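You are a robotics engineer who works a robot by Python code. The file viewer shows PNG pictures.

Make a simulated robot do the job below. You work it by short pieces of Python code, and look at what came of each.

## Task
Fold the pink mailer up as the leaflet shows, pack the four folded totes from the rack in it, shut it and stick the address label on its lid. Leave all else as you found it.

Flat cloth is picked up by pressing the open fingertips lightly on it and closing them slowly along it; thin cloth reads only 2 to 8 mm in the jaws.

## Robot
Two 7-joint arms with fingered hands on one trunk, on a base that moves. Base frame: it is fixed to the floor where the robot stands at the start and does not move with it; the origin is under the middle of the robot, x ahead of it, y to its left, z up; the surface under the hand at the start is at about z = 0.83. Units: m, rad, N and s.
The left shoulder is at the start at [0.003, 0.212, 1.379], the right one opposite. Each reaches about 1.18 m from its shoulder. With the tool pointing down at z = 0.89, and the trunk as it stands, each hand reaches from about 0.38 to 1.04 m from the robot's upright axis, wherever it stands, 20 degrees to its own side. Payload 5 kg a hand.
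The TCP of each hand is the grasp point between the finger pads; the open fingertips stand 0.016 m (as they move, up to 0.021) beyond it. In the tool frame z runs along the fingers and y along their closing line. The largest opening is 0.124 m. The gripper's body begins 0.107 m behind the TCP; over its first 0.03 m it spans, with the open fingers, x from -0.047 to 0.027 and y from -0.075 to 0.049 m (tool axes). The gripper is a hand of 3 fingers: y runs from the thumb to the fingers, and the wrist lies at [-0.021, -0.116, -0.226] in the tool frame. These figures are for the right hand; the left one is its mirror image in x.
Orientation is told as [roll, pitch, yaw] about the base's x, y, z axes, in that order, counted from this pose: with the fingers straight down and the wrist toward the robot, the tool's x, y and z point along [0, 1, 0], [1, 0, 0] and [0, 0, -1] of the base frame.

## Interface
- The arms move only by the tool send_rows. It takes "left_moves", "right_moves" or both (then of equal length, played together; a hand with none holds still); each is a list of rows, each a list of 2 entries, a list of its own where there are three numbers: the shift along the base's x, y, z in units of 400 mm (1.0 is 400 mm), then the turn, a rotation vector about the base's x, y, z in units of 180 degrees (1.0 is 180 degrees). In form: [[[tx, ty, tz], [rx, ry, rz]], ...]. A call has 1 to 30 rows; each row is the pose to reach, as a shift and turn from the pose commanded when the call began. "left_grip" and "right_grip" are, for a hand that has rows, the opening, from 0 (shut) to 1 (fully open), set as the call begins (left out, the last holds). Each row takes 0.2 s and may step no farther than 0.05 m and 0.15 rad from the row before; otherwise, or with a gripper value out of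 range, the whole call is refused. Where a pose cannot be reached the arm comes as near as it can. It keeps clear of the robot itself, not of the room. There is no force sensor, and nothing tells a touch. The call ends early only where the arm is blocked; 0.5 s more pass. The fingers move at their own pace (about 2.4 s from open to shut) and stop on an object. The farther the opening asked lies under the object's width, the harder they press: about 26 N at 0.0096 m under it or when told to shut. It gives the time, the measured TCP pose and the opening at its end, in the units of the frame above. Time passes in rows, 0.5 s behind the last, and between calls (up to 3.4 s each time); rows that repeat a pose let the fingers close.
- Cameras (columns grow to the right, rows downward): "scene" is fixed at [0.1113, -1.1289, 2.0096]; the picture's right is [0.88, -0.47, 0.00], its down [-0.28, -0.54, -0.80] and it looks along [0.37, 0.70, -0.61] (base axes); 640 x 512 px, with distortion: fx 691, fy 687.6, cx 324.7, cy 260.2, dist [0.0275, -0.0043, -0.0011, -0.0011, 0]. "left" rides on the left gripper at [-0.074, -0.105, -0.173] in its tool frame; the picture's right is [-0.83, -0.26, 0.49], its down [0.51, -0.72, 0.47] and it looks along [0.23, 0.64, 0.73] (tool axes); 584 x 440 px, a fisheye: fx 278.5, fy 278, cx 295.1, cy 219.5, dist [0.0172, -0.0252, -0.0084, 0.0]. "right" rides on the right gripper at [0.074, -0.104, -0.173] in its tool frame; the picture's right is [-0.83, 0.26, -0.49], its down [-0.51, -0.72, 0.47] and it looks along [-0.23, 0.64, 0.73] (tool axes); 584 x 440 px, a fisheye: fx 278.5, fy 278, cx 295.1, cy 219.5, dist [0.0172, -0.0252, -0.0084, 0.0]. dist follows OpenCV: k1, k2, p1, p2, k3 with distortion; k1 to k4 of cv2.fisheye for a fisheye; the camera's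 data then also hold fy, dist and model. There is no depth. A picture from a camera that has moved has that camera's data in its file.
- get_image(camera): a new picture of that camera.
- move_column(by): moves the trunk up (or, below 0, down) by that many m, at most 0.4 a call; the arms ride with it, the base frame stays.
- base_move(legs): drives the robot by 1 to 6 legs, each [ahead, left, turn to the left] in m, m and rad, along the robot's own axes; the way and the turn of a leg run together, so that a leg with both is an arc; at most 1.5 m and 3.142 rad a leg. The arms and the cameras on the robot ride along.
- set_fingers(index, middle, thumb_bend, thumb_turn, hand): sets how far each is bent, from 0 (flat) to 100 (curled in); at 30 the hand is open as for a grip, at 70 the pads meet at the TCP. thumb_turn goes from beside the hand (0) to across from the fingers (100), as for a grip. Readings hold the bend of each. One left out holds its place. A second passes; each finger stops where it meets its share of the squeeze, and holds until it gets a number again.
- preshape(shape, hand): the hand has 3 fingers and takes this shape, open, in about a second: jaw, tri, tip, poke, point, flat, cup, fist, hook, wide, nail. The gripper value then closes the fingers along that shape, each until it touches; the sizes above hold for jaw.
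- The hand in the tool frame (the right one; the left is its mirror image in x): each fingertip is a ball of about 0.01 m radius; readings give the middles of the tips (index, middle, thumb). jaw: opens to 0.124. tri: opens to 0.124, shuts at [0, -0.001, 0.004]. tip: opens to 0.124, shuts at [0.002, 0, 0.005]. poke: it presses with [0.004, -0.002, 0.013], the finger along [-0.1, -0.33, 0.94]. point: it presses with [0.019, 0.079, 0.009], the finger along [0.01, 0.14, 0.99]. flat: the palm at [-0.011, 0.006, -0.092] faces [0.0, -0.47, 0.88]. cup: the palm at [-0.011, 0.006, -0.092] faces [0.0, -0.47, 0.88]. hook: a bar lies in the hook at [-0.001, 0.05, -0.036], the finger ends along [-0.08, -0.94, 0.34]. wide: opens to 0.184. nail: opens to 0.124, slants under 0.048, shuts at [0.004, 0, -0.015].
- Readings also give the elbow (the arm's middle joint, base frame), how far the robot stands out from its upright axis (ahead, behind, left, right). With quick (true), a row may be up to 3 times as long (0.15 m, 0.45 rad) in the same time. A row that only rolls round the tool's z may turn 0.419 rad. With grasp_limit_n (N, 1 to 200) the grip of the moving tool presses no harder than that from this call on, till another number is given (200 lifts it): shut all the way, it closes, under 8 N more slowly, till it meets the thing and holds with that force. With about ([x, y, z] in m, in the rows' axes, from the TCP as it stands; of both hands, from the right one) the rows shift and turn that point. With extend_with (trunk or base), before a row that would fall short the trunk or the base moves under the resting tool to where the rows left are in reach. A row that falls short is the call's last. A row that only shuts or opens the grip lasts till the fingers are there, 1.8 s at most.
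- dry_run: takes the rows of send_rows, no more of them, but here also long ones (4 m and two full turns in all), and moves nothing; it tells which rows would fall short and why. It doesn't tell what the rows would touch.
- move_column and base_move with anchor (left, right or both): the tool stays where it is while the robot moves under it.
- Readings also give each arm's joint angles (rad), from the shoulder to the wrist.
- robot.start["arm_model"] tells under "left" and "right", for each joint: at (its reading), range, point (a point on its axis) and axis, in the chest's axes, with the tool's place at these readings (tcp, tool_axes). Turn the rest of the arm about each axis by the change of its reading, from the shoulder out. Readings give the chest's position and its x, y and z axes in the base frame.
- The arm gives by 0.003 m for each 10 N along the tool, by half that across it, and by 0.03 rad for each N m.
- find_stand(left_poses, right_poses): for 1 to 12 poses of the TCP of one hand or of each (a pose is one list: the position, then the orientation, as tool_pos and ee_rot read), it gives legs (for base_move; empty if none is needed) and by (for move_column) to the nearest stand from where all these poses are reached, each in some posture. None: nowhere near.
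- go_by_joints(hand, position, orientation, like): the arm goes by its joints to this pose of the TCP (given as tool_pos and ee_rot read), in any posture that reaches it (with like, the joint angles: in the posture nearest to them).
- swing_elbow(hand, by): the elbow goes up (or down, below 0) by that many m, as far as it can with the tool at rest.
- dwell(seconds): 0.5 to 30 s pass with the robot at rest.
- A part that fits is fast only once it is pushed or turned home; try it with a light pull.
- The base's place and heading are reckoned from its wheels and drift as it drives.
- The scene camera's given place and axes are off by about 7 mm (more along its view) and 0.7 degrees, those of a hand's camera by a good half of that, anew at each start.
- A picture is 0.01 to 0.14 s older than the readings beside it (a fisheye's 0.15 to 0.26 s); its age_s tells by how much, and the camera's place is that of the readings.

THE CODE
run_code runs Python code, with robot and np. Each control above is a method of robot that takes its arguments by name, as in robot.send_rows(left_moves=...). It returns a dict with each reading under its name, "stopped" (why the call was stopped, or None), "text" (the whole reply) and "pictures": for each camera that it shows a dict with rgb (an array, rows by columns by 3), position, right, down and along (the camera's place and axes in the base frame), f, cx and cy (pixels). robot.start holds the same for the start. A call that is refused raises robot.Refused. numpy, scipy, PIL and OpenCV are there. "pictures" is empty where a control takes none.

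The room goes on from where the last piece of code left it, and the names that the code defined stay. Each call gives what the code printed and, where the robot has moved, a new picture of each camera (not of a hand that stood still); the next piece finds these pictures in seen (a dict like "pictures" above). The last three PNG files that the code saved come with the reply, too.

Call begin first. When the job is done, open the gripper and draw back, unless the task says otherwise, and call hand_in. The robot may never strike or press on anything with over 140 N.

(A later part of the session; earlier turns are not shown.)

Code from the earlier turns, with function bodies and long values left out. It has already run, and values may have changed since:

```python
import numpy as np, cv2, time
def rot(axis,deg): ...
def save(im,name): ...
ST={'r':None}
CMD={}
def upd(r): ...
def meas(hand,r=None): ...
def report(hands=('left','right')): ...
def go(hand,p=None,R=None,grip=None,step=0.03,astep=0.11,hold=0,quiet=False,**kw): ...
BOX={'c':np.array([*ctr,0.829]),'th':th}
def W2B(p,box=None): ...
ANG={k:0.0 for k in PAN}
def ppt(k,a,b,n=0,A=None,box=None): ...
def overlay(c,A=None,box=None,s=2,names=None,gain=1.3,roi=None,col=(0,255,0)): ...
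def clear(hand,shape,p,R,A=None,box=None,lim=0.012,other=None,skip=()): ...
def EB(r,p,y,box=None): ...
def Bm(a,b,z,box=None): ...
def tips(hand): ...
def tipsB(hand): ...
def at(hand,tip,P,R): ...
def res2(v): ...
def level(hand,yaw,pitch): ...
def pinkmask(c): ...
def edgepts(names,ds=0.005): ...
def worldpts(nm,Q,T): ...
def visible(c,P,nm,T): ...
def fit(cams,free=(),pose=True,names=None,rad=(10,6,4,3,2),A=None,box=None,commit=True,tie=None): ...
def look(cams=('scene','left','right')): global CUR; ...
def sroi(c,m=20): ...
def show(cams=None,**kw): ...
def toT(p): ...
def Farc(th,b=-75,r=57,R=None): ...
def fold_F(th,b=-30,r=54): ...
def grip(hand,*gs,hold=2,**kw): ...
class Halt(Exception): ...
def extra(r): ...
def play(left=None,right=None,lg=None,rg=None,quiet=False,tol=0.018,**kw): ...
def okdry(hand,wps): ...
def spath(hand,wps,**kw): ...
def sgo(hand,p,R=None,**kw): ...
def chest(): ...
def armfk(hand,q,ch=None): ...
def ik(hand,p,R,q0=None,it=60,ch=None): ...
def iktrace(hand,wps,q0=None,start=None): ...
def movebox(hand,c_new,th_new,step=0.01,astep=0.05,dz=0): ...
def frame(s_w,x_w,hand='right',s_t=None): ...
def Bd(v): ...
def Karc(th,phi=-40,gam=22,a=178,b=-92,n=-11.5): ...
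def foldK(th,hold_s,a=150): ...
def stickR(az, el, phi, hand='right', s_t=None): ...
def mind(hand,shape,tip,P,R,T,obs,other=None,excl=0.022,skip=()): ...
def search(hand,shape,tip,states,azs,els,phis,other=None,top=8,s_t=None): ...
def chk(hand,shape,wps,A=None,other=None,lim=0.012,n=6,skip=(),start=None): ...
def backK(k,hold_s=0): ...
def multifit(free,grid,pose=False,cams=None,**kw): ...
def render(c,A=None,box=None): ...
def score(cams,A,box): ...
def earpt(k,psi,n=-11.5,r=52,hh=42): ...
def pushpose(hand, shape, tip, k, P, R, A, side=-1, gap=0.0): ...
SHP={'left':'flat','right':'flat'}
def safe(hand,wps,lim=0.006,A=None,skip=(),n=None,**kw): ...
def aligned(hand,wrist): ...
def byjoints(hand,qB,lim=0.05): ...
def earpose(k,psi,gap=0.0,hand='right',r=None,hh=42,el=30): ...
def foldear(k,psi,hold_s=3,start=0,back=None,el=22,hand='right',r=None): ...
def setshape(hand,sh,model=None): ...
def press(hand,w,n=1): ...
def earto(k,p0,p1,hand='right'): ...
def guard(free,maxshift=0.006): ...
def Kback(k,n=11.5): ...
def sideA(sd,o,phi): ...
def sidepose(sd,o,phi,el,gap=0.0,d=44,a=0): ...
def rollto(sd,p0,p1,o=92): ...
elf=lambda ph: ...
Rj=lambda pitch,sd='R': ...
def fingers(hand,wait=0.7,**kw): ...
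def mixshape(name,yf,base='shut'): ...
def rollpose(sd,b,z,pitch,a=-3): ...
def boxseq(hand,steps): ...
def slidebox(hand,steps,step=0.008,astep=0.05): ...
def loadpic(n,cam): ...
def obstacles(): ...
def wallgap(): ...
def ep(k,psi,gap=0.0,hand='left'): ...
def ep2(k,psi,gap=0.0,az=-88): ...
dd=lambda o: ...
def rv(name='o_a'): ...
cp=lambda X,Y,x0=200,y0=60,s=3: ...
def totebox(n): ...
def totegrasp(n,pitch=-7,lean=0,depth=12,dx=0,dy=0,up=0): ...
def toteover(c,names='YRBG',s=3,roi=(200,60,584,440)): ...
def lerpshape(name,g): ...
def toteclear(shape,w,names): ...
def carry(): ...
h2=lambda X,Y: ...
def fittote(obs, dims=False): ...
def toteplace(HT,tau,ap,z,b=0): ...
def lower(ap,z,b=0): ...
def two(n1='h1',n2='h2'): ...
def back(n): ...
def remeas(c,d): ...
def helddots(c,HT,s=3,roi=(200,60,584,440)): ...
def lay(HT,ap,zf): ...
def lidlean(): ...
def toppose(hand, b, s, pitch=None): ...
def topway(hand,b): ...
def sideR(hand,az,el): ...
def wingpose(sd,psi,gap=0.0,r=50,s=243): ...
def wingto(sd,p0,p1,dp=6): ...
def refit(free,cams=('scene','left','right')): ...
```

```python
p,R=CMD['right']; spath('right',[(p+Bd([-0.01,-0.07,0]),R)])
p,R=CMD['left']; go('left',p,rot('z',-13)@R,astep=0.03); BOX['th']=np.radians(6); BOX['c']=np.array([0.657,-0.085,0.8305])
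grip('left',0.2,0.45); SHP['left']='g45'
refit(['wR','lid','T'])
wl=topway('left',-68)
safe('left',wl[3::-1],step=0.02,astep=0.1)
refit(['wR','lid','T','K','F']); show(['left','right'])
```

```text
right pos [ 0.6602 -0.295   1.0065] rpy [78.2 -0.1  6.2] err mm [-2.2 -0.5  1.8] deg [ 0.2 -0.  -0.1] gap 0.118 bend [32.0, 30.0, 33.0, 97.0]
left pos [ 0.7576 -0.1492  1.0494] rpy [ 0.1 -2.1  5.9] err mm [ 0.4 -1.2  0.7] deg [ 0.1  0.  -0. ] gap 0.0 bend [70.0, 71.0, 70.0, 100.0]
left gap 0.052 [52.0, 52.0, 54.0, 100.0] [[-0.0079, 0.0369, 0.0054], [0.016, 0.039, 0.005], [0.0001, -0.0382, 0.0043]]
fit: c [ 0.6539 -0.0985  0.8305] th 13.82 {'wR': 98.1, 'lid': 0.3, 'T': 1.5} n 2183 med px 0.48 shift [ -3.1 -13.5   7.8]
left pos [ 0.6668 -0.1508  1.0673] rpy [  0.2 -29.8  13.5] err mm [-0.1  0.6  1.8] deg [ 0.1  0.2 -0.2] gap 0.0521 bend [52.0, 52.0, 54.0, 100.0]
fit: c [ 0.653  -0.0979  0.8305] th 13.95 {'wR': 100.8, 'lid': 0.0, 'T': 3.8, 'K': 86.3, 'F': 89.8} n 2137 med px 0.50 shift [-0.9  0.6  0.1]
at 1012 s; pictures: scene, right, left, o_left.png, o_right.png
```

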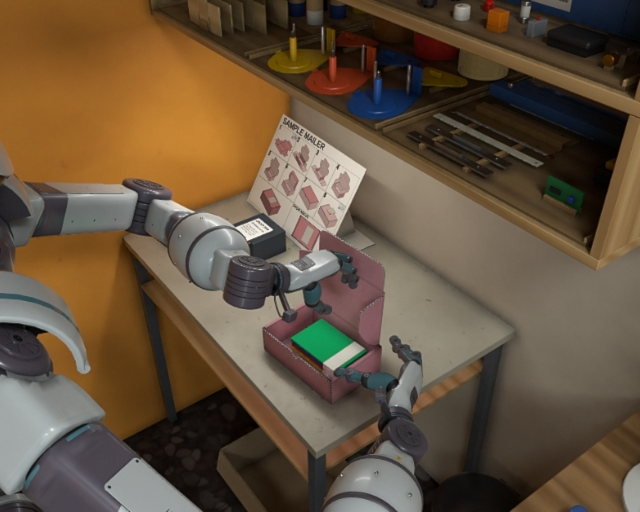

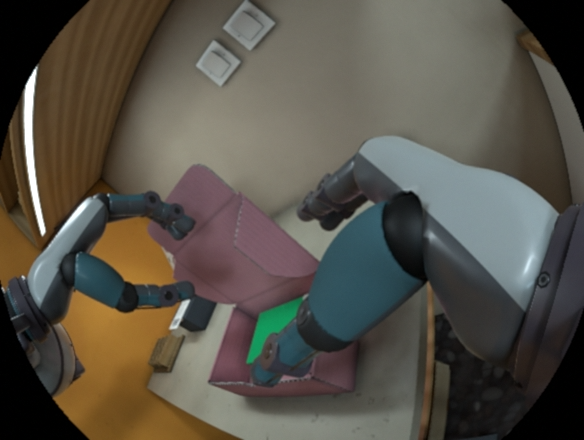

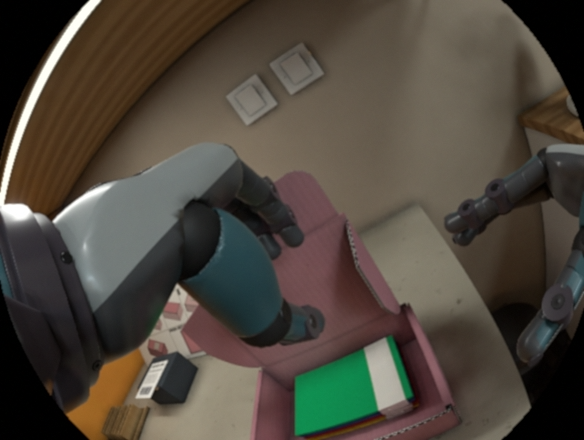

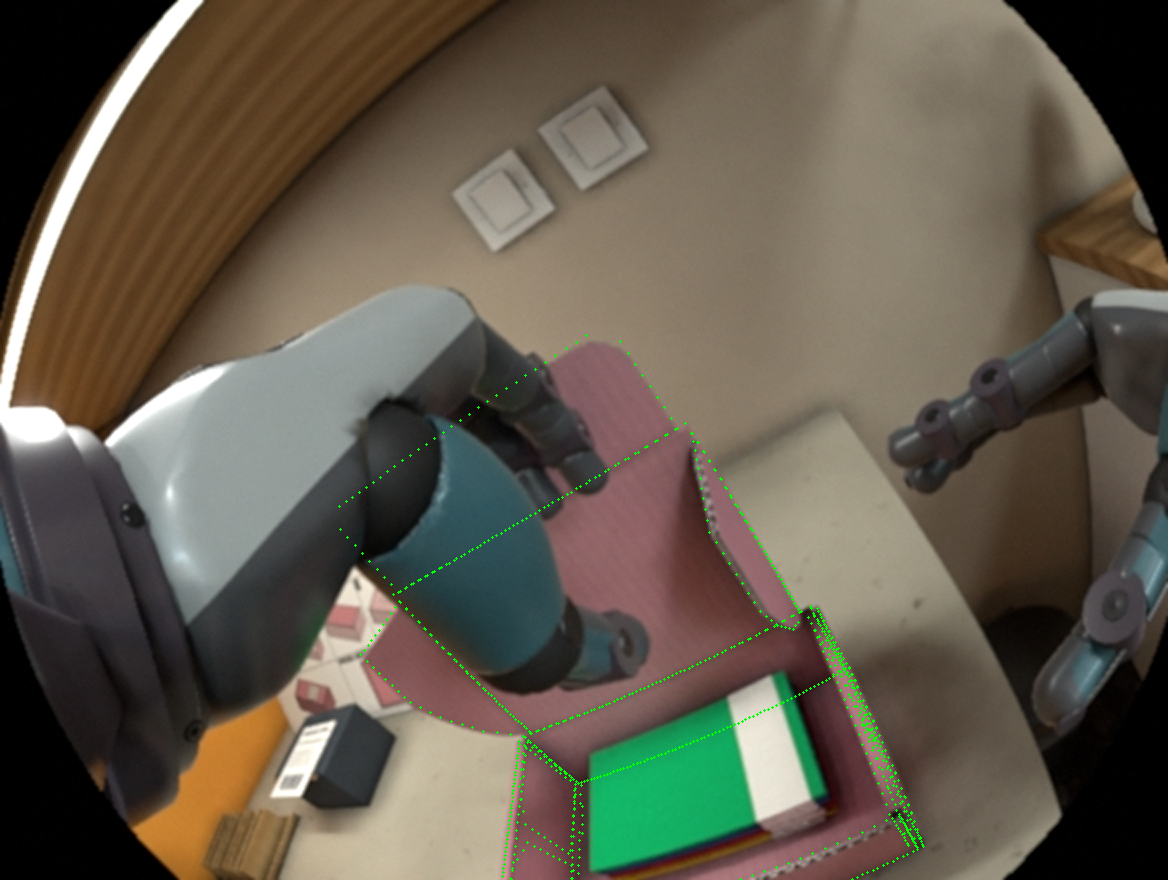

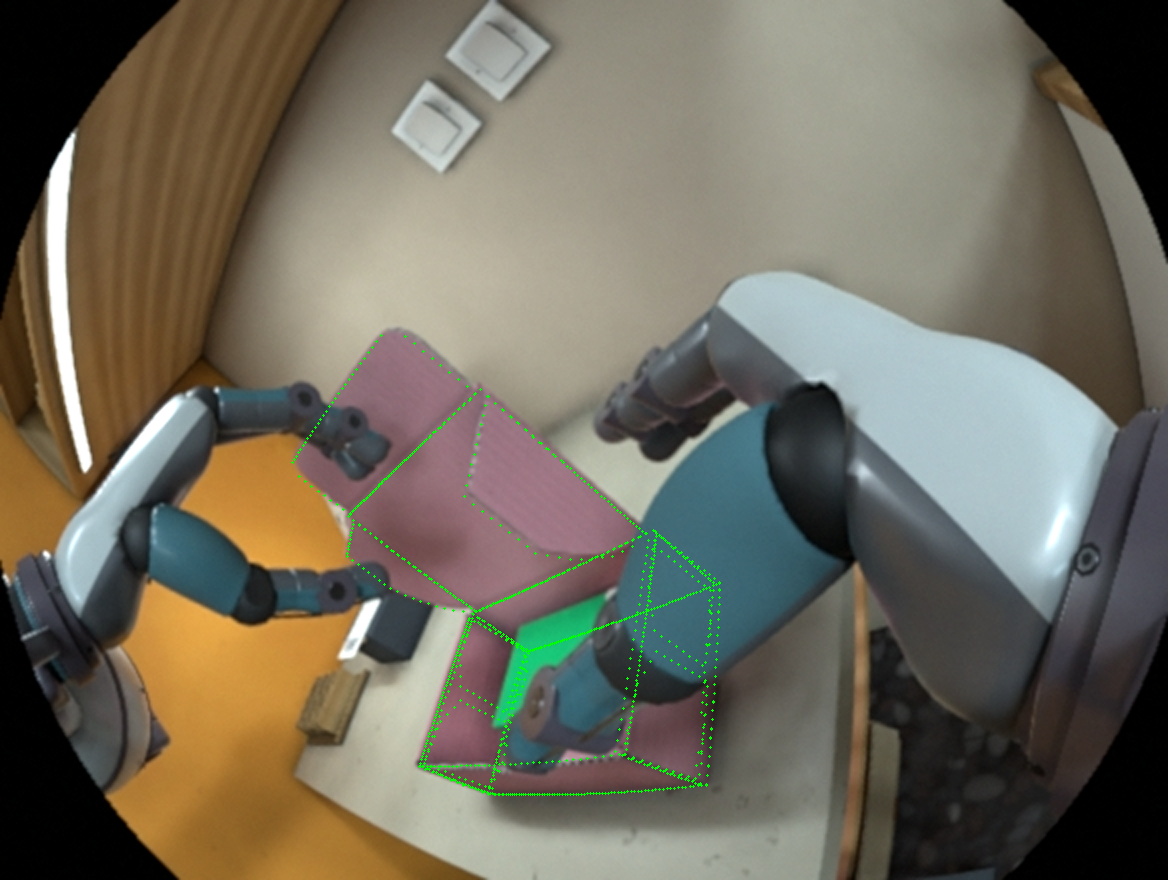

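```python
ANG.update(wR=99,F=88.5,T=2,K=86.5,lid=0)
w0=wingpose('L',0,0.015); wpre=(w0[0]+Bd([0,0.07,0]),w0[1])
wlp=[(Bm(-40,90,225),EB(-20,-25,-3)),(Bm(-25,230,190),sideR('left',-90,40)),wpre]
chk('left','jaw',wlp+[w0],other=(SHP['right'],*meas('right')),lim=0.02)
ws=[wingpose('L',p) for p in (0,30,60,90,110,130)]
iktrace('left',wlp+[w0]+ws); okdry('left',wlp+[w0]+ws)
wr=[(Bm(-40,-170,235),EB(30,-25,0))]+topway('right',70)
wr[1]=(Bm(-10,20,250),EB(0,-30,0))
chk('right','g45',wr,other=('jaw',*wpre),lim=0.015); iktrace('right',wr); okdry('right',wr)
hold=('g00',wr[-1][0],rot('z',-15)@wr[-1][1])
for p,w in zip((0,30,60,90,110,130),ws): print(p,clear('left','jaw',*w,A={'wL':p},other=hold,lim=0.02))
```

```text
chk left {(3, 'wL'): (15.0, 'index')}
  q [ 0.91  1.15 -1.23  2.39 -0.02 -1.12  1.74] err 0.000 margin 0.12 elbow [0.2  0.44 1.23] wrist [0.39 0.04 1.19]
  q [ 0.88  1.51 -1.27  2.1   0.58 -0.16  1.82] err 0.000 margin 0.16 elbow [0.08 0.49 1.34] wrist [0.42 0.27 1.15]
  q [ 1.18  1.29 -1.72  1.6   0.54  0.62  2.1 ] err 0.000 margin 0.56 elbow [0.17 0.47 1.29] wrist [0.51 0.37 1.03]
  q [ 1.16  1.23 -1.67  1.67  0.62  0.5   2.  ] err 0.000 margin 0.85 elbow [0.19 0.45 1.28] wrist [0.53 0.3  1.03]
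  q [ 1.14  1.25 -1.66  1.71  0.64  0.49  1.97] err 0.000 margin 0.81 elbow [0.18 0.46 1.28] wrist [0.51 0.29 1.03]
  q [ 0.92  1.3  -1.46  1.86  1.    0.37  1.58] err 0.000 margin 0.65 elbow [0.15 0.47 1.27] wrist [0.46 0.26 1.03]
  q [ 0.7   1.29 -1.25  1.99  1.57  0.35  0.97] err 0.000 margin 0.52 elbow [0.13 0.47 1.25] wrist [0.42 0.22 1.03]
  q [ 0.67  1.25 -1.26  2.08  2.05  0.48  0.46] err 0.000 margin 0.43 elbow [0.13 0.46 1.23] wrist [0.4  0.16 1.03]
  q [ 0.69  1.19 -1.29  2.12  2.24  0.61  0.26] err 0.000 margin 0.39 elbow [0.15 0.45 1.21] wrist [0.39 0.12 1.03]
  q [ 0.71  1.12 -1.31  2.14  2.36  0.75  0.13] err 0.000 margin 0.38 elbow [0.17 0.43 1.18] wrist [0.39 0.08 1.03]
chk right {(3, 'T'): (8.5, 'index')}
  q [ 1.77  0.98 -2.13  2.09 -0.28 -0.42  2.32] err 0.000 margin 0.42 elbow [ 0.31 -0.79  1.38] wrist [ 0.51 -0.44  1.18]
  q [ 1.9   0.31 -2.16  2.13  0.22 -1.34  2.08] err 0.000 margin 0.33 elbow [ 0.48 -0.53  1.45] wrist [ 0.44 -0.15  1.22]
  q [ 1.91  0.21 -2.1   2.01  0.23 -1.35  2.06] err 0.000 margin 0.42 elbow [ 0.49 -0.48  1.46] wrist [ 0.46 -0.1   1.24]
  q [ 1.92  0.19 -2.08  1.86  0.32 -1.2   1.99] err 0.000 margin 0.47 elbow [ 0.49 -0.47  1.47] wrist [ 0.52 -0.08  1.26]
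  q [ 1.95  0.17 -2.07  1.75  0.7  -1.02  1.79] err 0.000 margin 0.49 elbow [ 0.49 -0.46  1.48] wrist [ 0.56 -0.07  1.28]
  q [ 1.92  0.13 -2.09  1.62  0.99 -0.93  1.58] err 0.000 margin 0.48 elbow [ 0.49 -0.44  1.47] wrist [ 0.61 -0.06  1.27]
DRY right right hand would fall short: row 2, 3, 4, 5, 6 (row 2: the arm would meet the other arm; short by 0.122 m and 0.332 rad; another posture of the arm reaches the last pose; with extend_with the robot looks for a place from which the rows are in reach)
right fingertips at the last pose, as now bent (base frame): [[0.784, 0.016, 1.047], [0.795, -0.005, 1.049], [0.65, -0.026, 1.044]]
0 {'wL': (0.0, 'index')}
30 {'wL': (-0.0, 'index')}
60 {'wL': (-0.0, 'index')}
90 {'wL': (0.0, 'index')}
110 {'wL': (0.0, 'index'), 'other': (39.2, 'index-thumb')}
130 {'wL': (0.0, 'index'), 'other': (30.1, 'index-thumb')}
at 1015 s; pictures: scene
```

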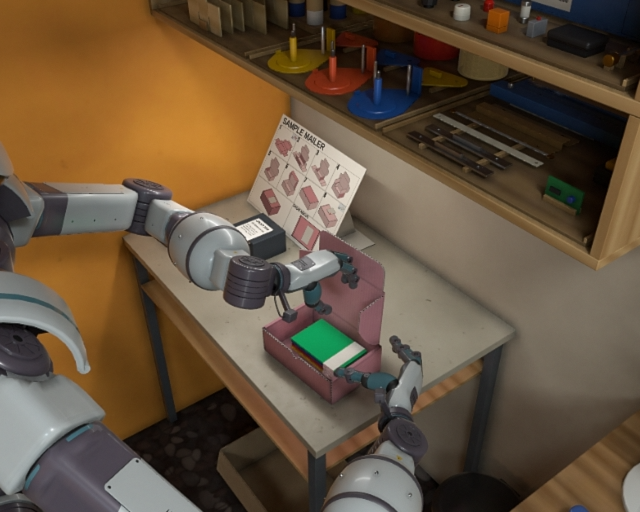

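```python
for w in wlp: safe('left',[w],astep=0.1); wallgap()
grip('left',0.7,1.0); SHP['left']='jaw'
grip('right',0.7,0.45); SHP['right']='g45'
safe('right',wr[:2],astep=0.1); print(ST['r']['right_elbow'],ST['r']['right_joint angles'])
if ST['r']['right_elbow'][2]>1.33: upd(robot.swing_elbow(hand='right',by=1.27-ST['r']['right_elbow'][2])); print(ST['r']['right_elbow'],ST['r']['right_joint angles'])
safe('right',wr[2:5],step=0.02,astep=0.1); safe('right',wr[5:],step=0.012); print(ST['r']['right_elbow'])
refit(['lid','T']); print(tipsB('right'), (W2B(ppt('lid',290,70,0))*1000).round(1)); show(['right'])
```

```text
left pos [ 0.593  -0.0214  1.0552] rpy [-19.8 -24.9  10.5] err mm [ 0.6 -1.2 -0.3] deg [ 0.2  0.1 -0.3] gap 0.0521 bend [52.0, 52.0, 54.0, 100.0]
elbow [0.204  0.4373 1.2297] wall gap 0.104
left pos [0.5712 0.1181 1.0222] rpy [-49.8   0.   13.6] err mm [-2.1 -1.2  1.7] deg [ 0.2  0.1 -0.3] gap 0.0524 bend [52.0, 52.0, 54.0, 100.0]
elbow [0.0795 0.4917 1.3389] wall gap 0.032
left pos [0.6388 0.1501 1.0002] rpy [-77.9  -0.1   3.8] err mm [-0.8  0.9  0.1] deg [ 0.1 -0.1 -0.2] gap 0.0524 bend [52.0, 52.0, 54.0, 100.0]
elbow [0.1986 0.4622 1.3306] wall gap 0.079
left gap 0.116 [31.0, 30.0, 34.0, 97.0] [[-0.0091, 0.0709, 0.0043], [0.0157, 0.0711, 0.004], [-0.0001, -0.073, 0.0024]]
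right gap 0.0558 [52.0, 52.0, 52.0, 100.0] [[0.0078, 0.0372, 0.0051], [-0.0152, 0.0377, 0.0048], [0.0003, -0.0389, 0.0041]]
right pos [ 0.6377 -0.0804  1.0813] rpy [  0.1 -30.2  14. ] err mm [-0.7  0.5  0.8] deg [ 0.1 -0.2  0.1] gap 0.0552 bend [52.0, 52.0, 52.0, 100.0]
[0.4829, -0.5398, 1.4355] [1.862, 0.337, -2.122, 2.133, 0.201, -1.353, 2.03]
[0.4582, -0.5949, 1.2748] [1.477, 0.468, -1.726, 2.131, 0.089, -1.41, 1.62]
right pos [ 0.7244 -0.0085  1.0941] rpy [  0.3 -15.   14.3] err mm [ 0.2 -1.9  0.5] deg [0.3 0.1 0.4] gap 0.0552 bend [52.0, 52.0, 52.0, 100.0]
right pos [ 0.7221 -0.0102  1.0506] rpy [-0.2 -2.4 14.2] err mm [-0.3 -3.2  1.8] deg [-0.2  0.   0.3] gap 0.0552 bend [52.0, 52.0, 52.0, 100.0]
[0.4914, -0.4887, 1.3066]
fit: c [ 0.6534 -0.0969  0.8305] th 14.06 {'lid': 1.2, 'T': -0.7} n 1563 med px 0.51 shift [0.5 1.  0.1]
[[125.1  75.3 216.5]
 [124.7  52.2 216.3]
 [ 49.   67.6 214.4]] [ 86.6  70.  214.2]
at 1045 s; pictures: scene, right, left, o_right.png
```

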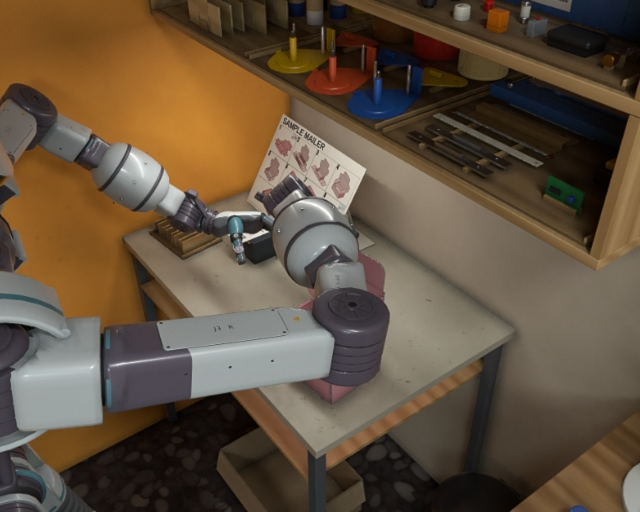

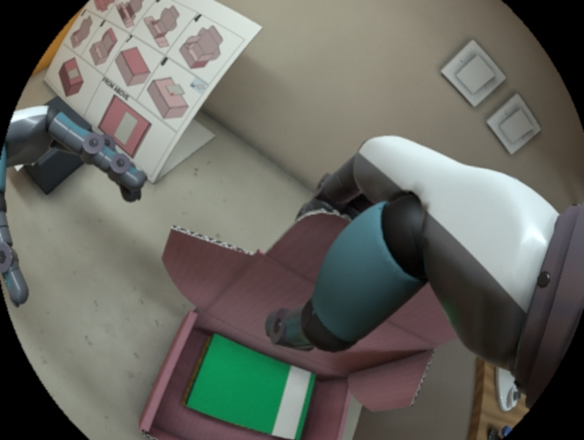

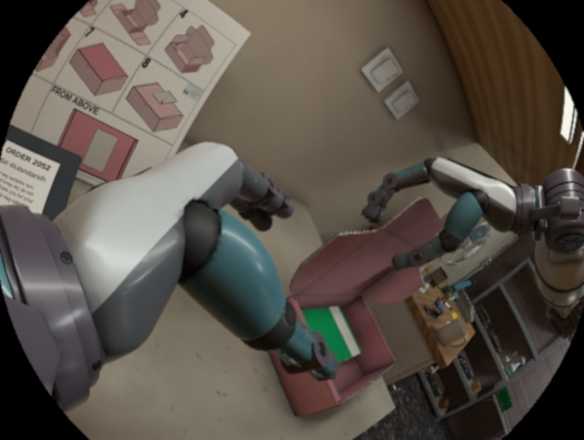

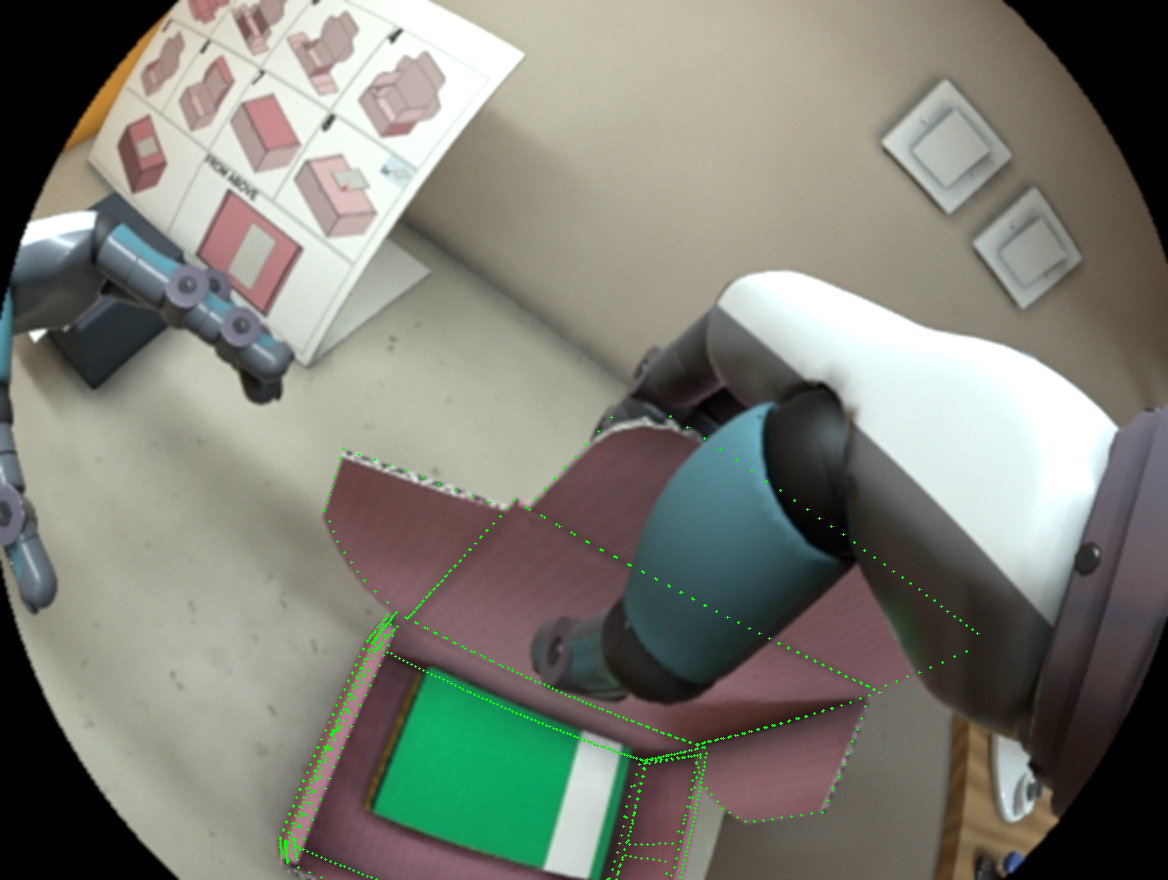

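```python
grip('right',0.3,0.15,0.0); SHP['right']='g00'
p,R=CMD['right']; go('right',p,rot('z',-16)@R,astep=0.04)
BOX['th']-=np.radians(5); refit(['lid','wL'])
safe('left',[wingpose('L',0,0.015)],step=0.015); wallgap()
wingto('L',0,25); ANG['wL']=15
refit(['wL','lid']); save(overlay(CUR['right'],roi=(64,180,384,440),s=3),'h0'); report()
```

```text
right gap 0.0 [70.0, 70.0, 70.0, 100.0] [[0.0062, 0.0086, 0.003], [-0.0146, 0.0089, 0.0052], [-0.0011, -0.008, 0.0045]]
right pos [ 0.7222 -0.0096  1.0498] rpy [-0.2 -2.5 -1.8] err mm [-0.2 -2.6  1. ] deg [-0.2  0.   0.2] gap 0.0 bend [70.0, 69.0, 70.0, 100.0]
fit: c [ 0.64   -0.0829  0.8305] th 2.59 {'lid': 1.1, 'wL': 3.2} n 1596 med px 0.52 shift [-13.4  14.   -6.5]
left pos [0.6754 0.0892 1.0019] rpy [-78.   -0.1  -7.6] err mm [-1.5 -2.7  1.1] deg [ 0.  -0.1 -0.2] gap 0.116 bend [31.0, 30.0, 34.0, 97.0]
elbow [0.2708 0.426  1.3188] wall gap 0.125
fit: c [ 0.6369 -0.0797  0.8305] th 2.25 {'wL': 23.0, 'lid': 0.8} n 1473 med px 0.49 shift [-3.1  3.3 -0.3]
left pos [0.6365 0.0838 1.0036] rpy [-77.9  -0.1  -2.2] err mm [-0.4 -0.2  1.2] deg [ 0.1 -0.1 -0.3] gap 0.116 bend [29.0, 30.0, 34.0, 97.0]
right pos [ 0.721  -0.0089  1.0494] rpy [-0.1 -2.3 -1.7] err mm [-1.4 -1.9  0.6] deg [-0.1  0.2  0.3] gap 0.0 bend [71.0, 70.0, 70.0, 100.0]
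at 1060 s; pictures: scene, right, left, h0.png
```

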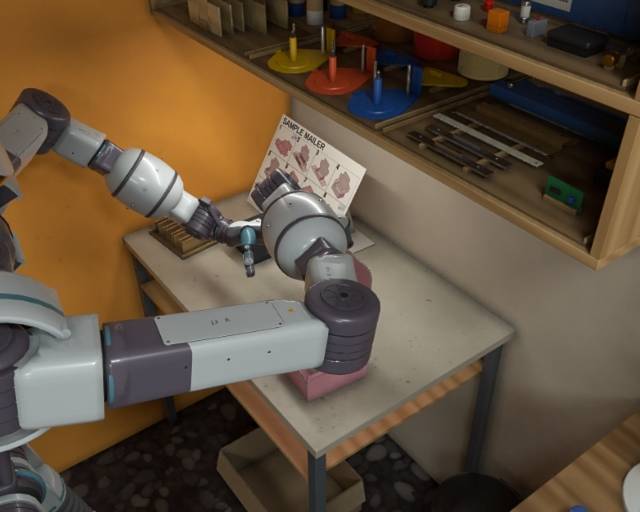

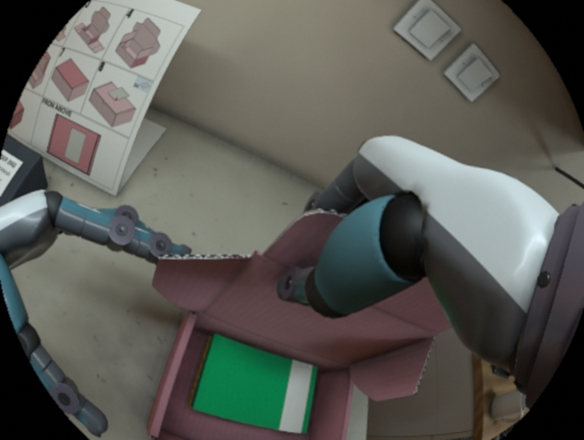

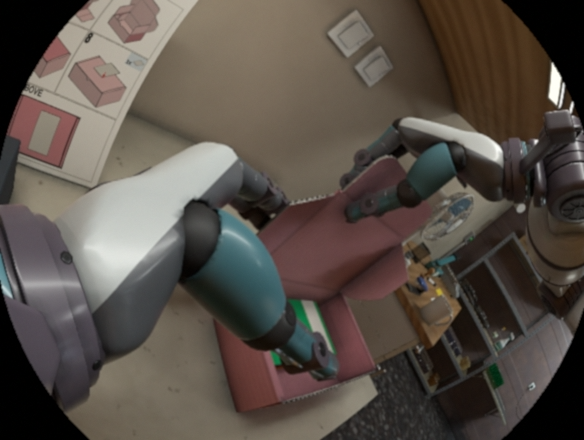

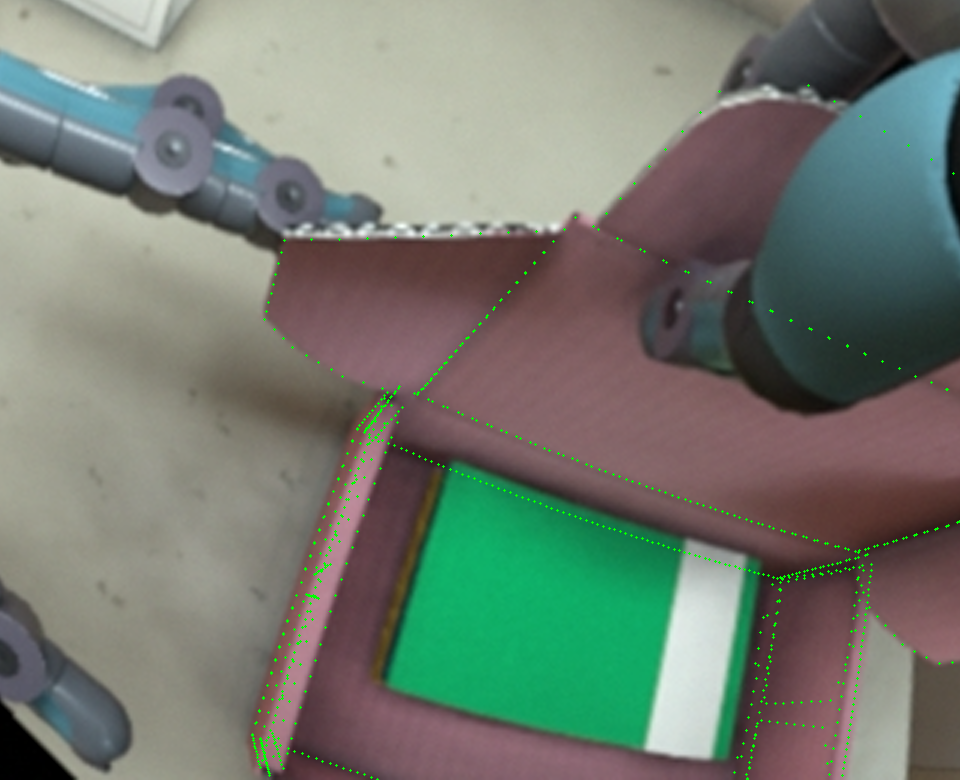

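```python
wingto('L',25,60); refit(['wL','lid'])
assert abs(ANG['wL']-60)<14
wingto('L',60,100); refit(['wL','lid']); wallgap()
assert abs(ANG['wL']-100)<14
wingto('L',100,130); refit(['wL','lid']); save(overlay(CUR['right'],roi=(64,180,384,440),s=3),'h0'); report()
upd(robot.dwell(seconds=3))
wingto('L',130,78,dp=8); ANG['wL']=93; upd(robot.dwell(seconds=1)); refit(['wL','lid']); save(overlay(CUR['right'],roi=(64,180,384,440),s=3),'h1')
```

```text
fit: c [ 0.6348 -0.0801  0.8305] th 2.21 {'wL': 68.0, 'lid': 0.1} n 1489 med px 0.47 shift [-2.1 -0.4 -0. ]
fit: c [ 0.6311 -0.0771  0.8305] th 0.04 {'wL': 103.0, 'lid': -0.3} n 1405 med px 0.47 shift [-3.7  3.  -2.2]
elbow [0.1701 0.4661 1.2876] wall gap 0.071
fit: c [ 0.6315 -0.0749  0.8305] th -0.49 {'wL': 129.0, 'lid': 0.0} n 1352 med px 0.47 shift [ 0.5  2.2 -0.5]
left pos [ 0.6031 -0.0136  1.0066] rpy [-77.9  -0.2  20. ] err mm [-0.5  0.3  1.6] deg [ 0.1 -0.1 -0. ] gap 0.1139 bend [37.0, 30.0, 34.0, 97.0]
right pos [ 0.7209 -0.0084  1.0507] rpy [ 0.  -2.4 -1.8] err mm [-1.5 -1.4  1.9] deg [0.  0.1 0.2] gap 0.0 bend [70.0, 70.0, 70.0, 100.0]
fit: c [ 0.629  -0.0709  0.8305] th -3.50 {'wL': 98.4, 'lid': 0.5} n 1442 med px 0.50 shift [-2.5  4.  -3. ]
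at 1080 s; pictures: scene, left, h0.png, h1.png
```

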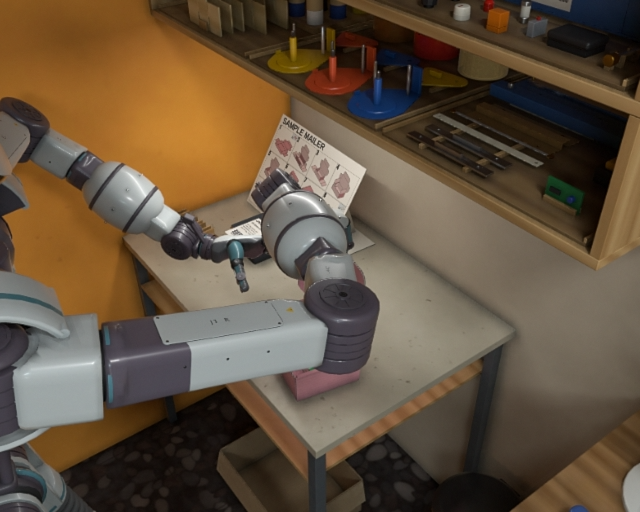

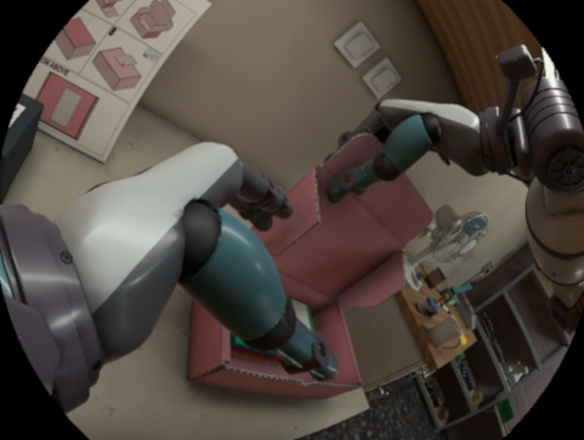

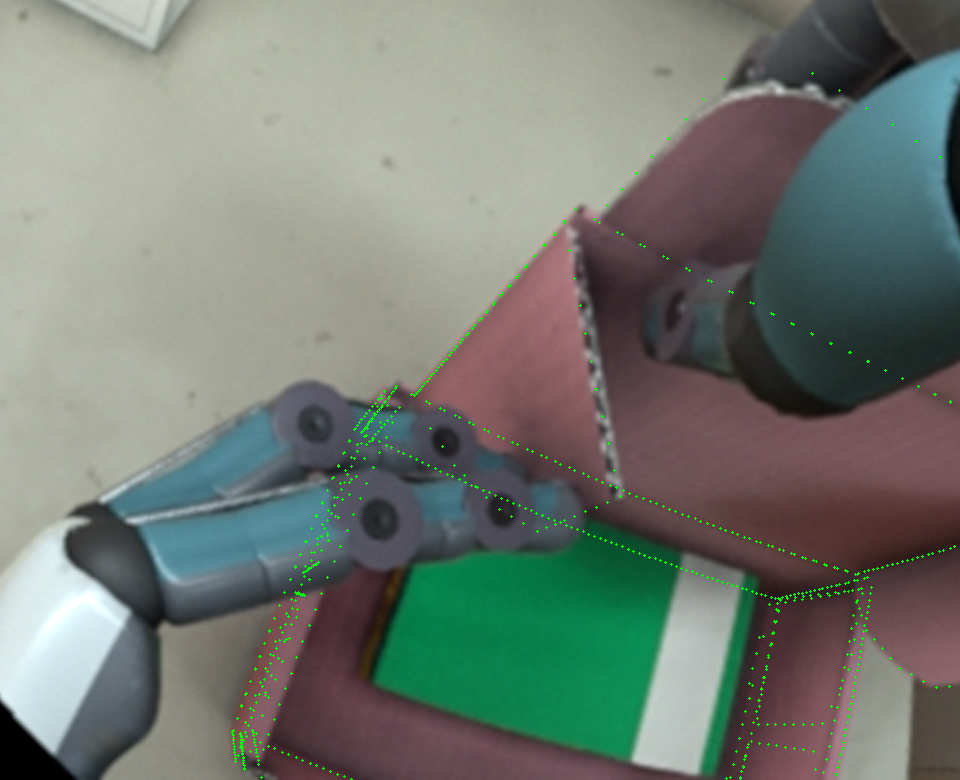

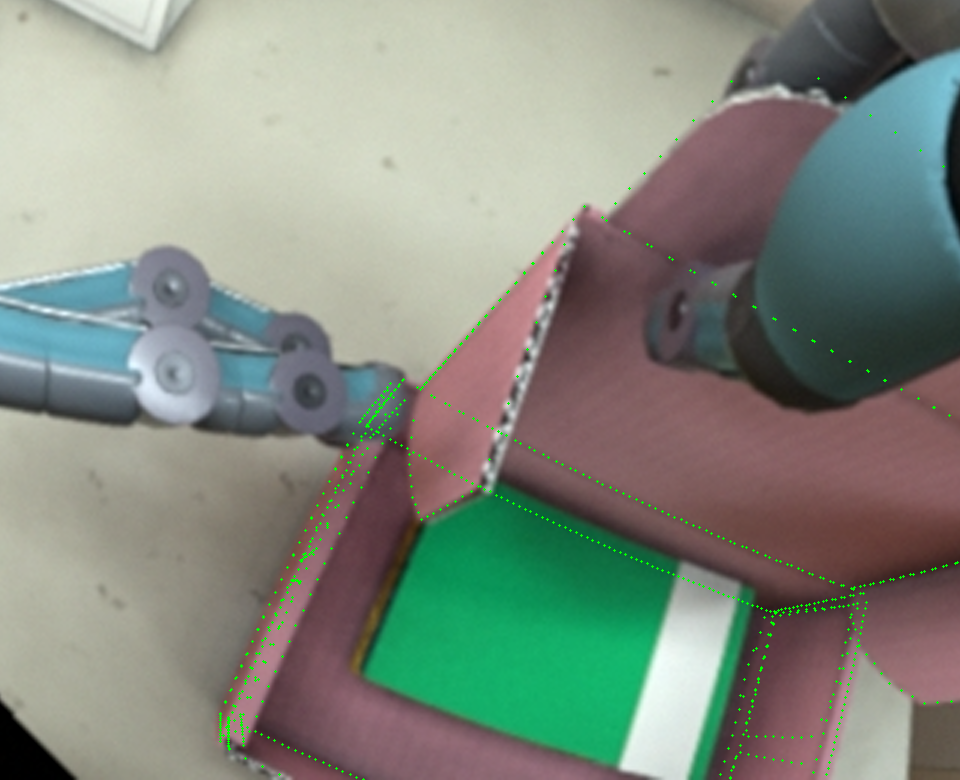

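```python
IDX=(9,71,4)
def supp(s,gap=0.0,b=12,az=-35,el=10):
    return pushpose('left','jaw',IDX,'lid',ppt('lid',s,b,11),sideR('left',az,el),{},side=1,gap=gap)
FT30=(-4,28.5,5)
def tuckpose(psi,gap=0.0,r=56,b=0):
    pt=float(np.interp(psi,[0,40,105],[-8,-3,8]))
    return pushpose('right','g30',FT30,'T',ppt('T',299.5+r,b,-11,{'T':psi}),EB(0,pt,0),{'T':psi},gap=gap)
ANG['T']=3
for s,T_ in ((281,3),(281,45),(252,45),(252,108)):
    w=supp(s); wt=tuckpose(T_)
    print(s,T_,(W2B(w[0]+w[1]@(np.array(IDX)*[-1,1,1])/1000)*1000).round(0),clear('left','jaw',*w,A={'T':T_},other=('g30',*wt),lim=0.02),clear('right','g30',*wt,A={'T':T_},lim=0.02))
wlp=[at('left',IDX,Bm(-10,120,200),sideR('left',-70,12)),at('left',IDX,Bm(-5,40,200),sideR('left',-40,10)),supp(281,0.012)]
chk('left','jaw',wlp,other=('g30',*tuckpose(3,0.008)),lim=0.02); iktrace('left',wlp+[supp(252)]); okdry('left',wlp+[supp(252)])
ws=[tuckpose(p) for p in (3,30,60,90,108)]; iktrace('right',ws); okdry('right',ws)
```

```text
281 3 [ 77.  12. 206.] {'lid': (0.0, 'index'), 'T': (10.6, 'index')} {'T': (-0.1, 'thumb')}
281 45 [ 77.  12. 206.] {'lid': (0.0, 'index'), 'T': (10.6, 'index'), 'other': (39.7, 'palm2-thumb')} {'T': (-0.0, 'index')}
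252 45 [ 76.  12. 177.] {'lid': (-0.0, 'index')} {'T': (-0.0, 'index')}
252 108 [ 76.  12. 177.] {'lid': (-0.0, 'index'), 'T': (8.0, 'index'), 'other': (17.4, 'index-index')} {'T': (-0.0, 'middle')}
chk left {(0, 'wL'): (15.6, 'index'), (1, 'wL'): (19.5, 'middle'), (2, 'lid'): (12.0, 'index'), (2, 'T'): (18.5, 'index')}
  q [ 1.09  1.38 -1.73  2.09  1.63  0.47  0.94] err 0.000 margin 0.43 elbow [0.13 0.48 1.3 ] wrist [0.38 0.22 1.05]
  q [ 0.98  1.01 -1.72  2.27  2.41  1.28  0.15] err 0.000 margin 0.25 elbow [0.24 0.4  1.19] wrist [ 0.33 -0.01  1.04]
  q [ 1.03  0.84 -1.65  2.14  2.55  1.35  0.09] err 0.000 margin 0.29 elbow [0.3  0.35 1.17] wrist [ 0.4  -0.07  1.05]
  q [ 1.01  0.82 -1.66  2.07  2.51  1.32  0.13] err 0.000 margin 0.35 elbow [0.3  0.34 1.15] wrist [ 0.41 -0.07  1.02]
  q [ 1.59  0.29 -1.57  1.64  0.7  -1.44  1.47] err 0.000 margin 0.55 elbow [ 0.49 -0.51  1.33] wrist [ 0.62 -0.09  1.32]
  q [ 1.58  0.31 -1.56  1.85  0.75 -1.59  1.58] err 0.000 margin 0.42 elbow [ 0.48 -0.52  1.33] wrist [ 0.54 -0.08  1.33]
  q [ 1.56  0.31 -1.54  1.86  0.81 -1.61  1.58] err 0.000 margin 0.40 elbow [ 0.48 -0.52  1.32] wrist [ 0.53 -0.08  1.33]
  q [ 1.53  0.31 -1.54  1.84  0.87 -1.6   1.57] err 0.000 margin 0.41 elbow [ 0.48 -0.52  1.31] wrist [ 0.54 -0.08  1.31]
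  q [ 1.51  0.31 -1.54  1.82  0.89 -1.58  1.55] err 0.000 margin 0.43 elbow [ 0.48 -0.52  1.3 ] wrist [ 0.55 -0.08  1.3 ]
at 1082 s; pictures: scene
```

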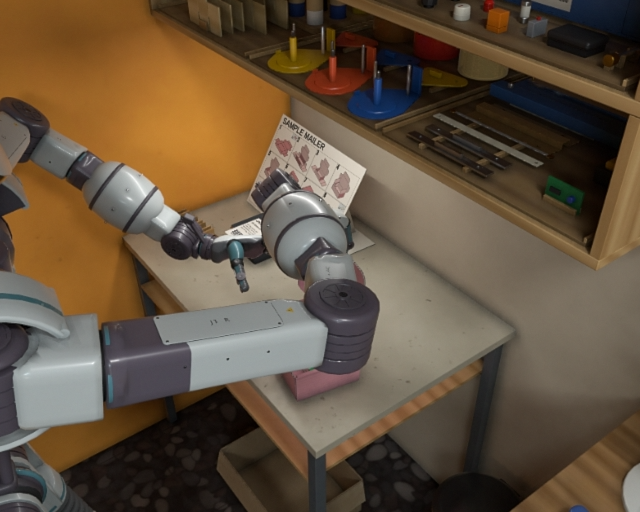

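```python
def tuckpose(psi,gap=0.0,r=56,b=10):
    pt=float(np.interp(psi,[0,40,105],[-8,-3,8]))
    return at('right',FT30,ppt('T',299.5+r,b,-10.8-gap*1000,{'T':psi}),EB(0,pt,0))
grip('right',0.15,0.30); SHP['right']='g30'
refit(['lid','T','wL','wR'])
print(clear('right','g30',*tuckpose(ANG['T'],0.008)))
safe('right',[toppose('right',70,335,-6),tuckpose(ANG['T'],0.010)],lim=0.004,step=0.015)
wlp=[at('left',IDX,Bm(-10,125,200),sideR('left',-70,12)),at('left',IDX,Bm(-8,40,200),sideR('left',-40,10)),supp(281,0.012)]
p,R=CMD['left']
safe('left',[(p+Bd([-0.02,0.012,0.01]),R)]+wlp,lim=0.004,step=0.02,astep=0.1); wallgap()
refit(['lid','T','wL','wR']); show(['left','right'])
```

```text
right gap 0.0362 [58.0, 58.0, 58.0, 100.0] [[0.0077, 0.0276, 0.0045], [-0.0149, 0.0277, 0.0047], [0.0002, -0.0283, 0.0021]]
fit: c [ 0.6292 -0.0715  0.8305] th -3.62 {'lid': -0.1, 'T': 4.9, 'wL': 98.9, 'wR': 100.5} n 1410 med px 0.48 shift [ 0.2 -0.6 -0.1]
{'T': (8.0, 'index')}
right pos [ 0.7101 -0.0643  1.1114] rpy [ 0.1 -7.2 -3.4] err mm [-0.8 -1.7 -0.3] deg [0.1 0.2 0.2] gap 0.0362 bend [58.0, 58.0, 58.0, 100.0]
left pos [ 0.6474 -0.1159  1.0293] rpy [-80.    0.1  51.1] err mm [-0.2 -0.2  0.5] deg [-0.   0.  -0.3] gap 0.1159 bend [30.0, 30.0, 34.0, 97.0]
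elbow [0.3014 0.3489 1.1714] wall gap 0.206
fit: c [ 0.6271 -0.0719  0.8305] th -3.41 {'lid': -0.3, 'T': 4.3, 'wL': 101.6, 'wR': 101.0} n 1235 med px 0.51 shift [-2.1 -0.4  0.2]
at 1095 s; pictures: scene, right, left, o_left.png, o_right.png
```

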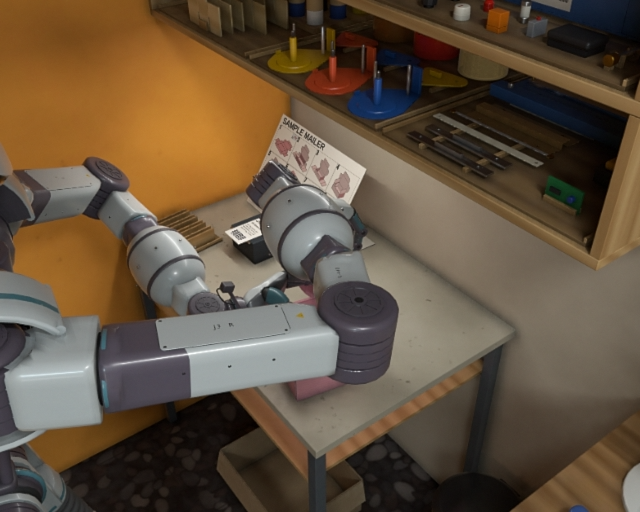

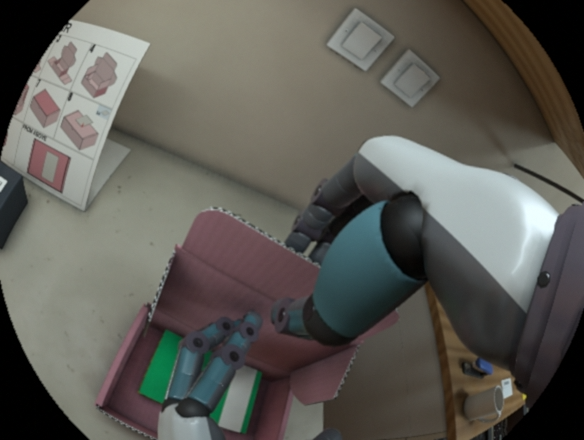

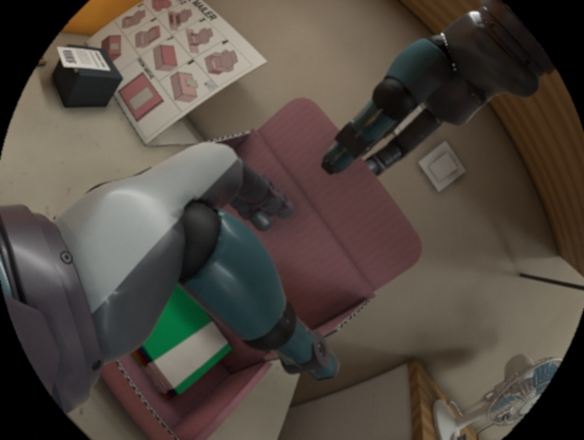

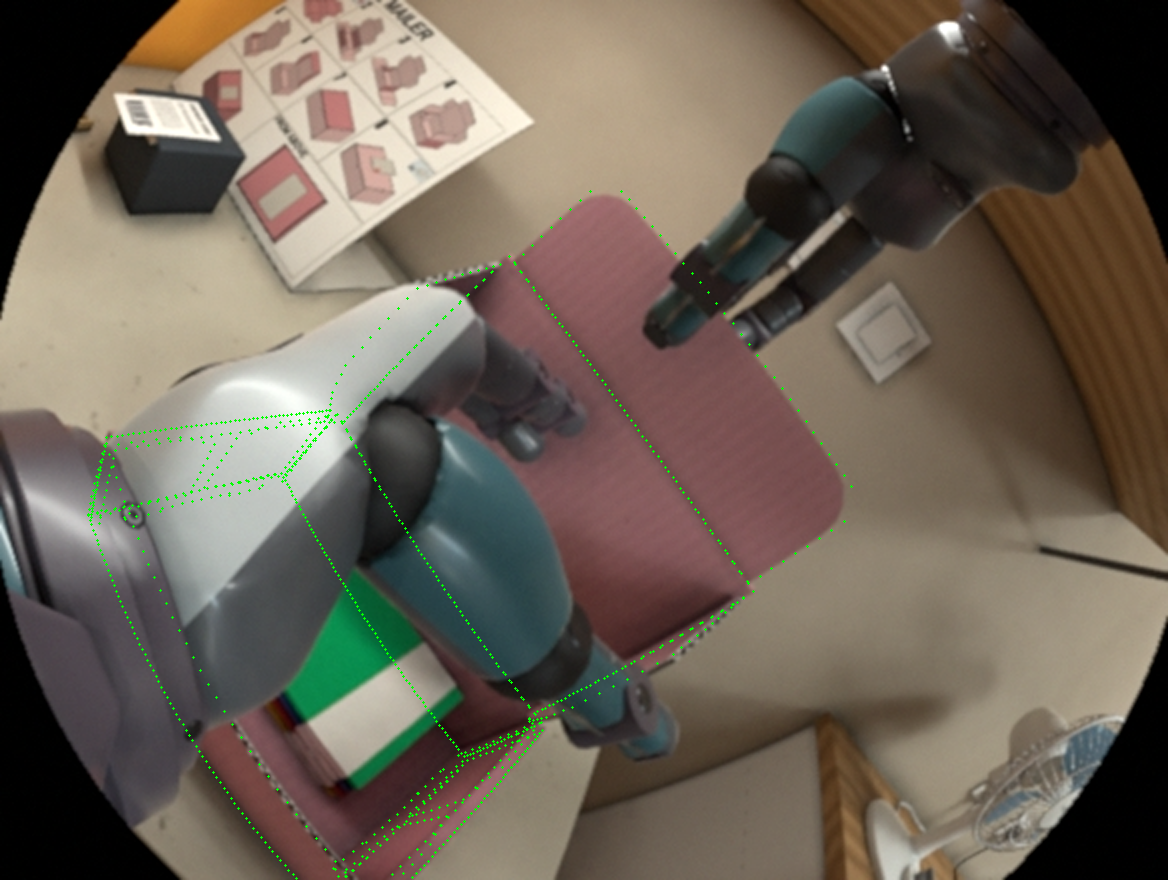

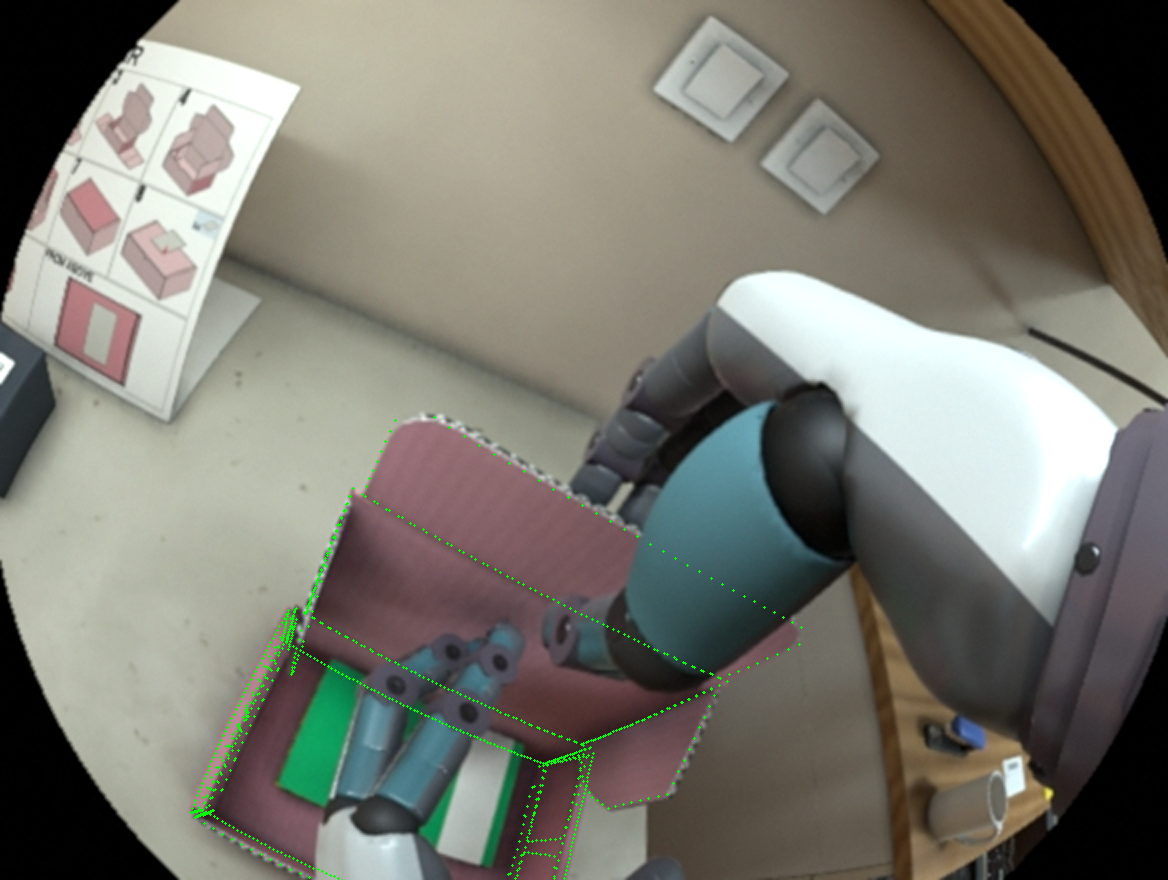

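```python
BOX['c']=np.array([0.628,-0.0717,0.8305]); ANG.update(wL=99.5,wR=100)
sgo('left',*supp(281,0.0),step=0.005)
def tuckto(p0,p1,dp=5,r=54):
    spath('right',[tuckpose(p,r=r) for p in np.linspace(p0,p1,max(2,int(abs(p1-p0)/dp)+1))],step=0.007,quiet=True); ANG['T']=p1
tuckto(4,45); ANG['T']=38
refit(['lid','T']); show(['left','right']); report()
```

```text
left pos [ 0.6565 -0.1175  1.0287] rpy [-80.    0.   51.6] err mm [-2.6 -0.9  0.7] deg [0. 0. 0.] gap 0.1159 bend [30.0, 30.0, 34.0, 97.0]
fit: c [ 0.6385 -0.0712  0.8305] th -6.04 {'lid': 4.5, 'T': 36.7} n 620 med px 0.69 shift [10.5  0.5 -2.6]
left pos [ 0.6559 -0.1155  1.0282] rpy [-80.    0.2  52.2] err mm [-3.2  1.1  0.2] deg [-0.2  0.1  0.6] gap 0.1148 bend [34.0, 30.0, 34.0, 97.0]
right pos [ 0.6635 -0.0618  1.1056] rpy [-0.2 -2.6 -3.7] err mm [-0.2 -2.  -0. ] deg [-0.2 -0.4 -0.3] gap 0.0379 bend [58.0, 59.0, 57.0, 100.0]
at 1100 s; pictures: scene, right, left, o_left.png, o_right.png
```

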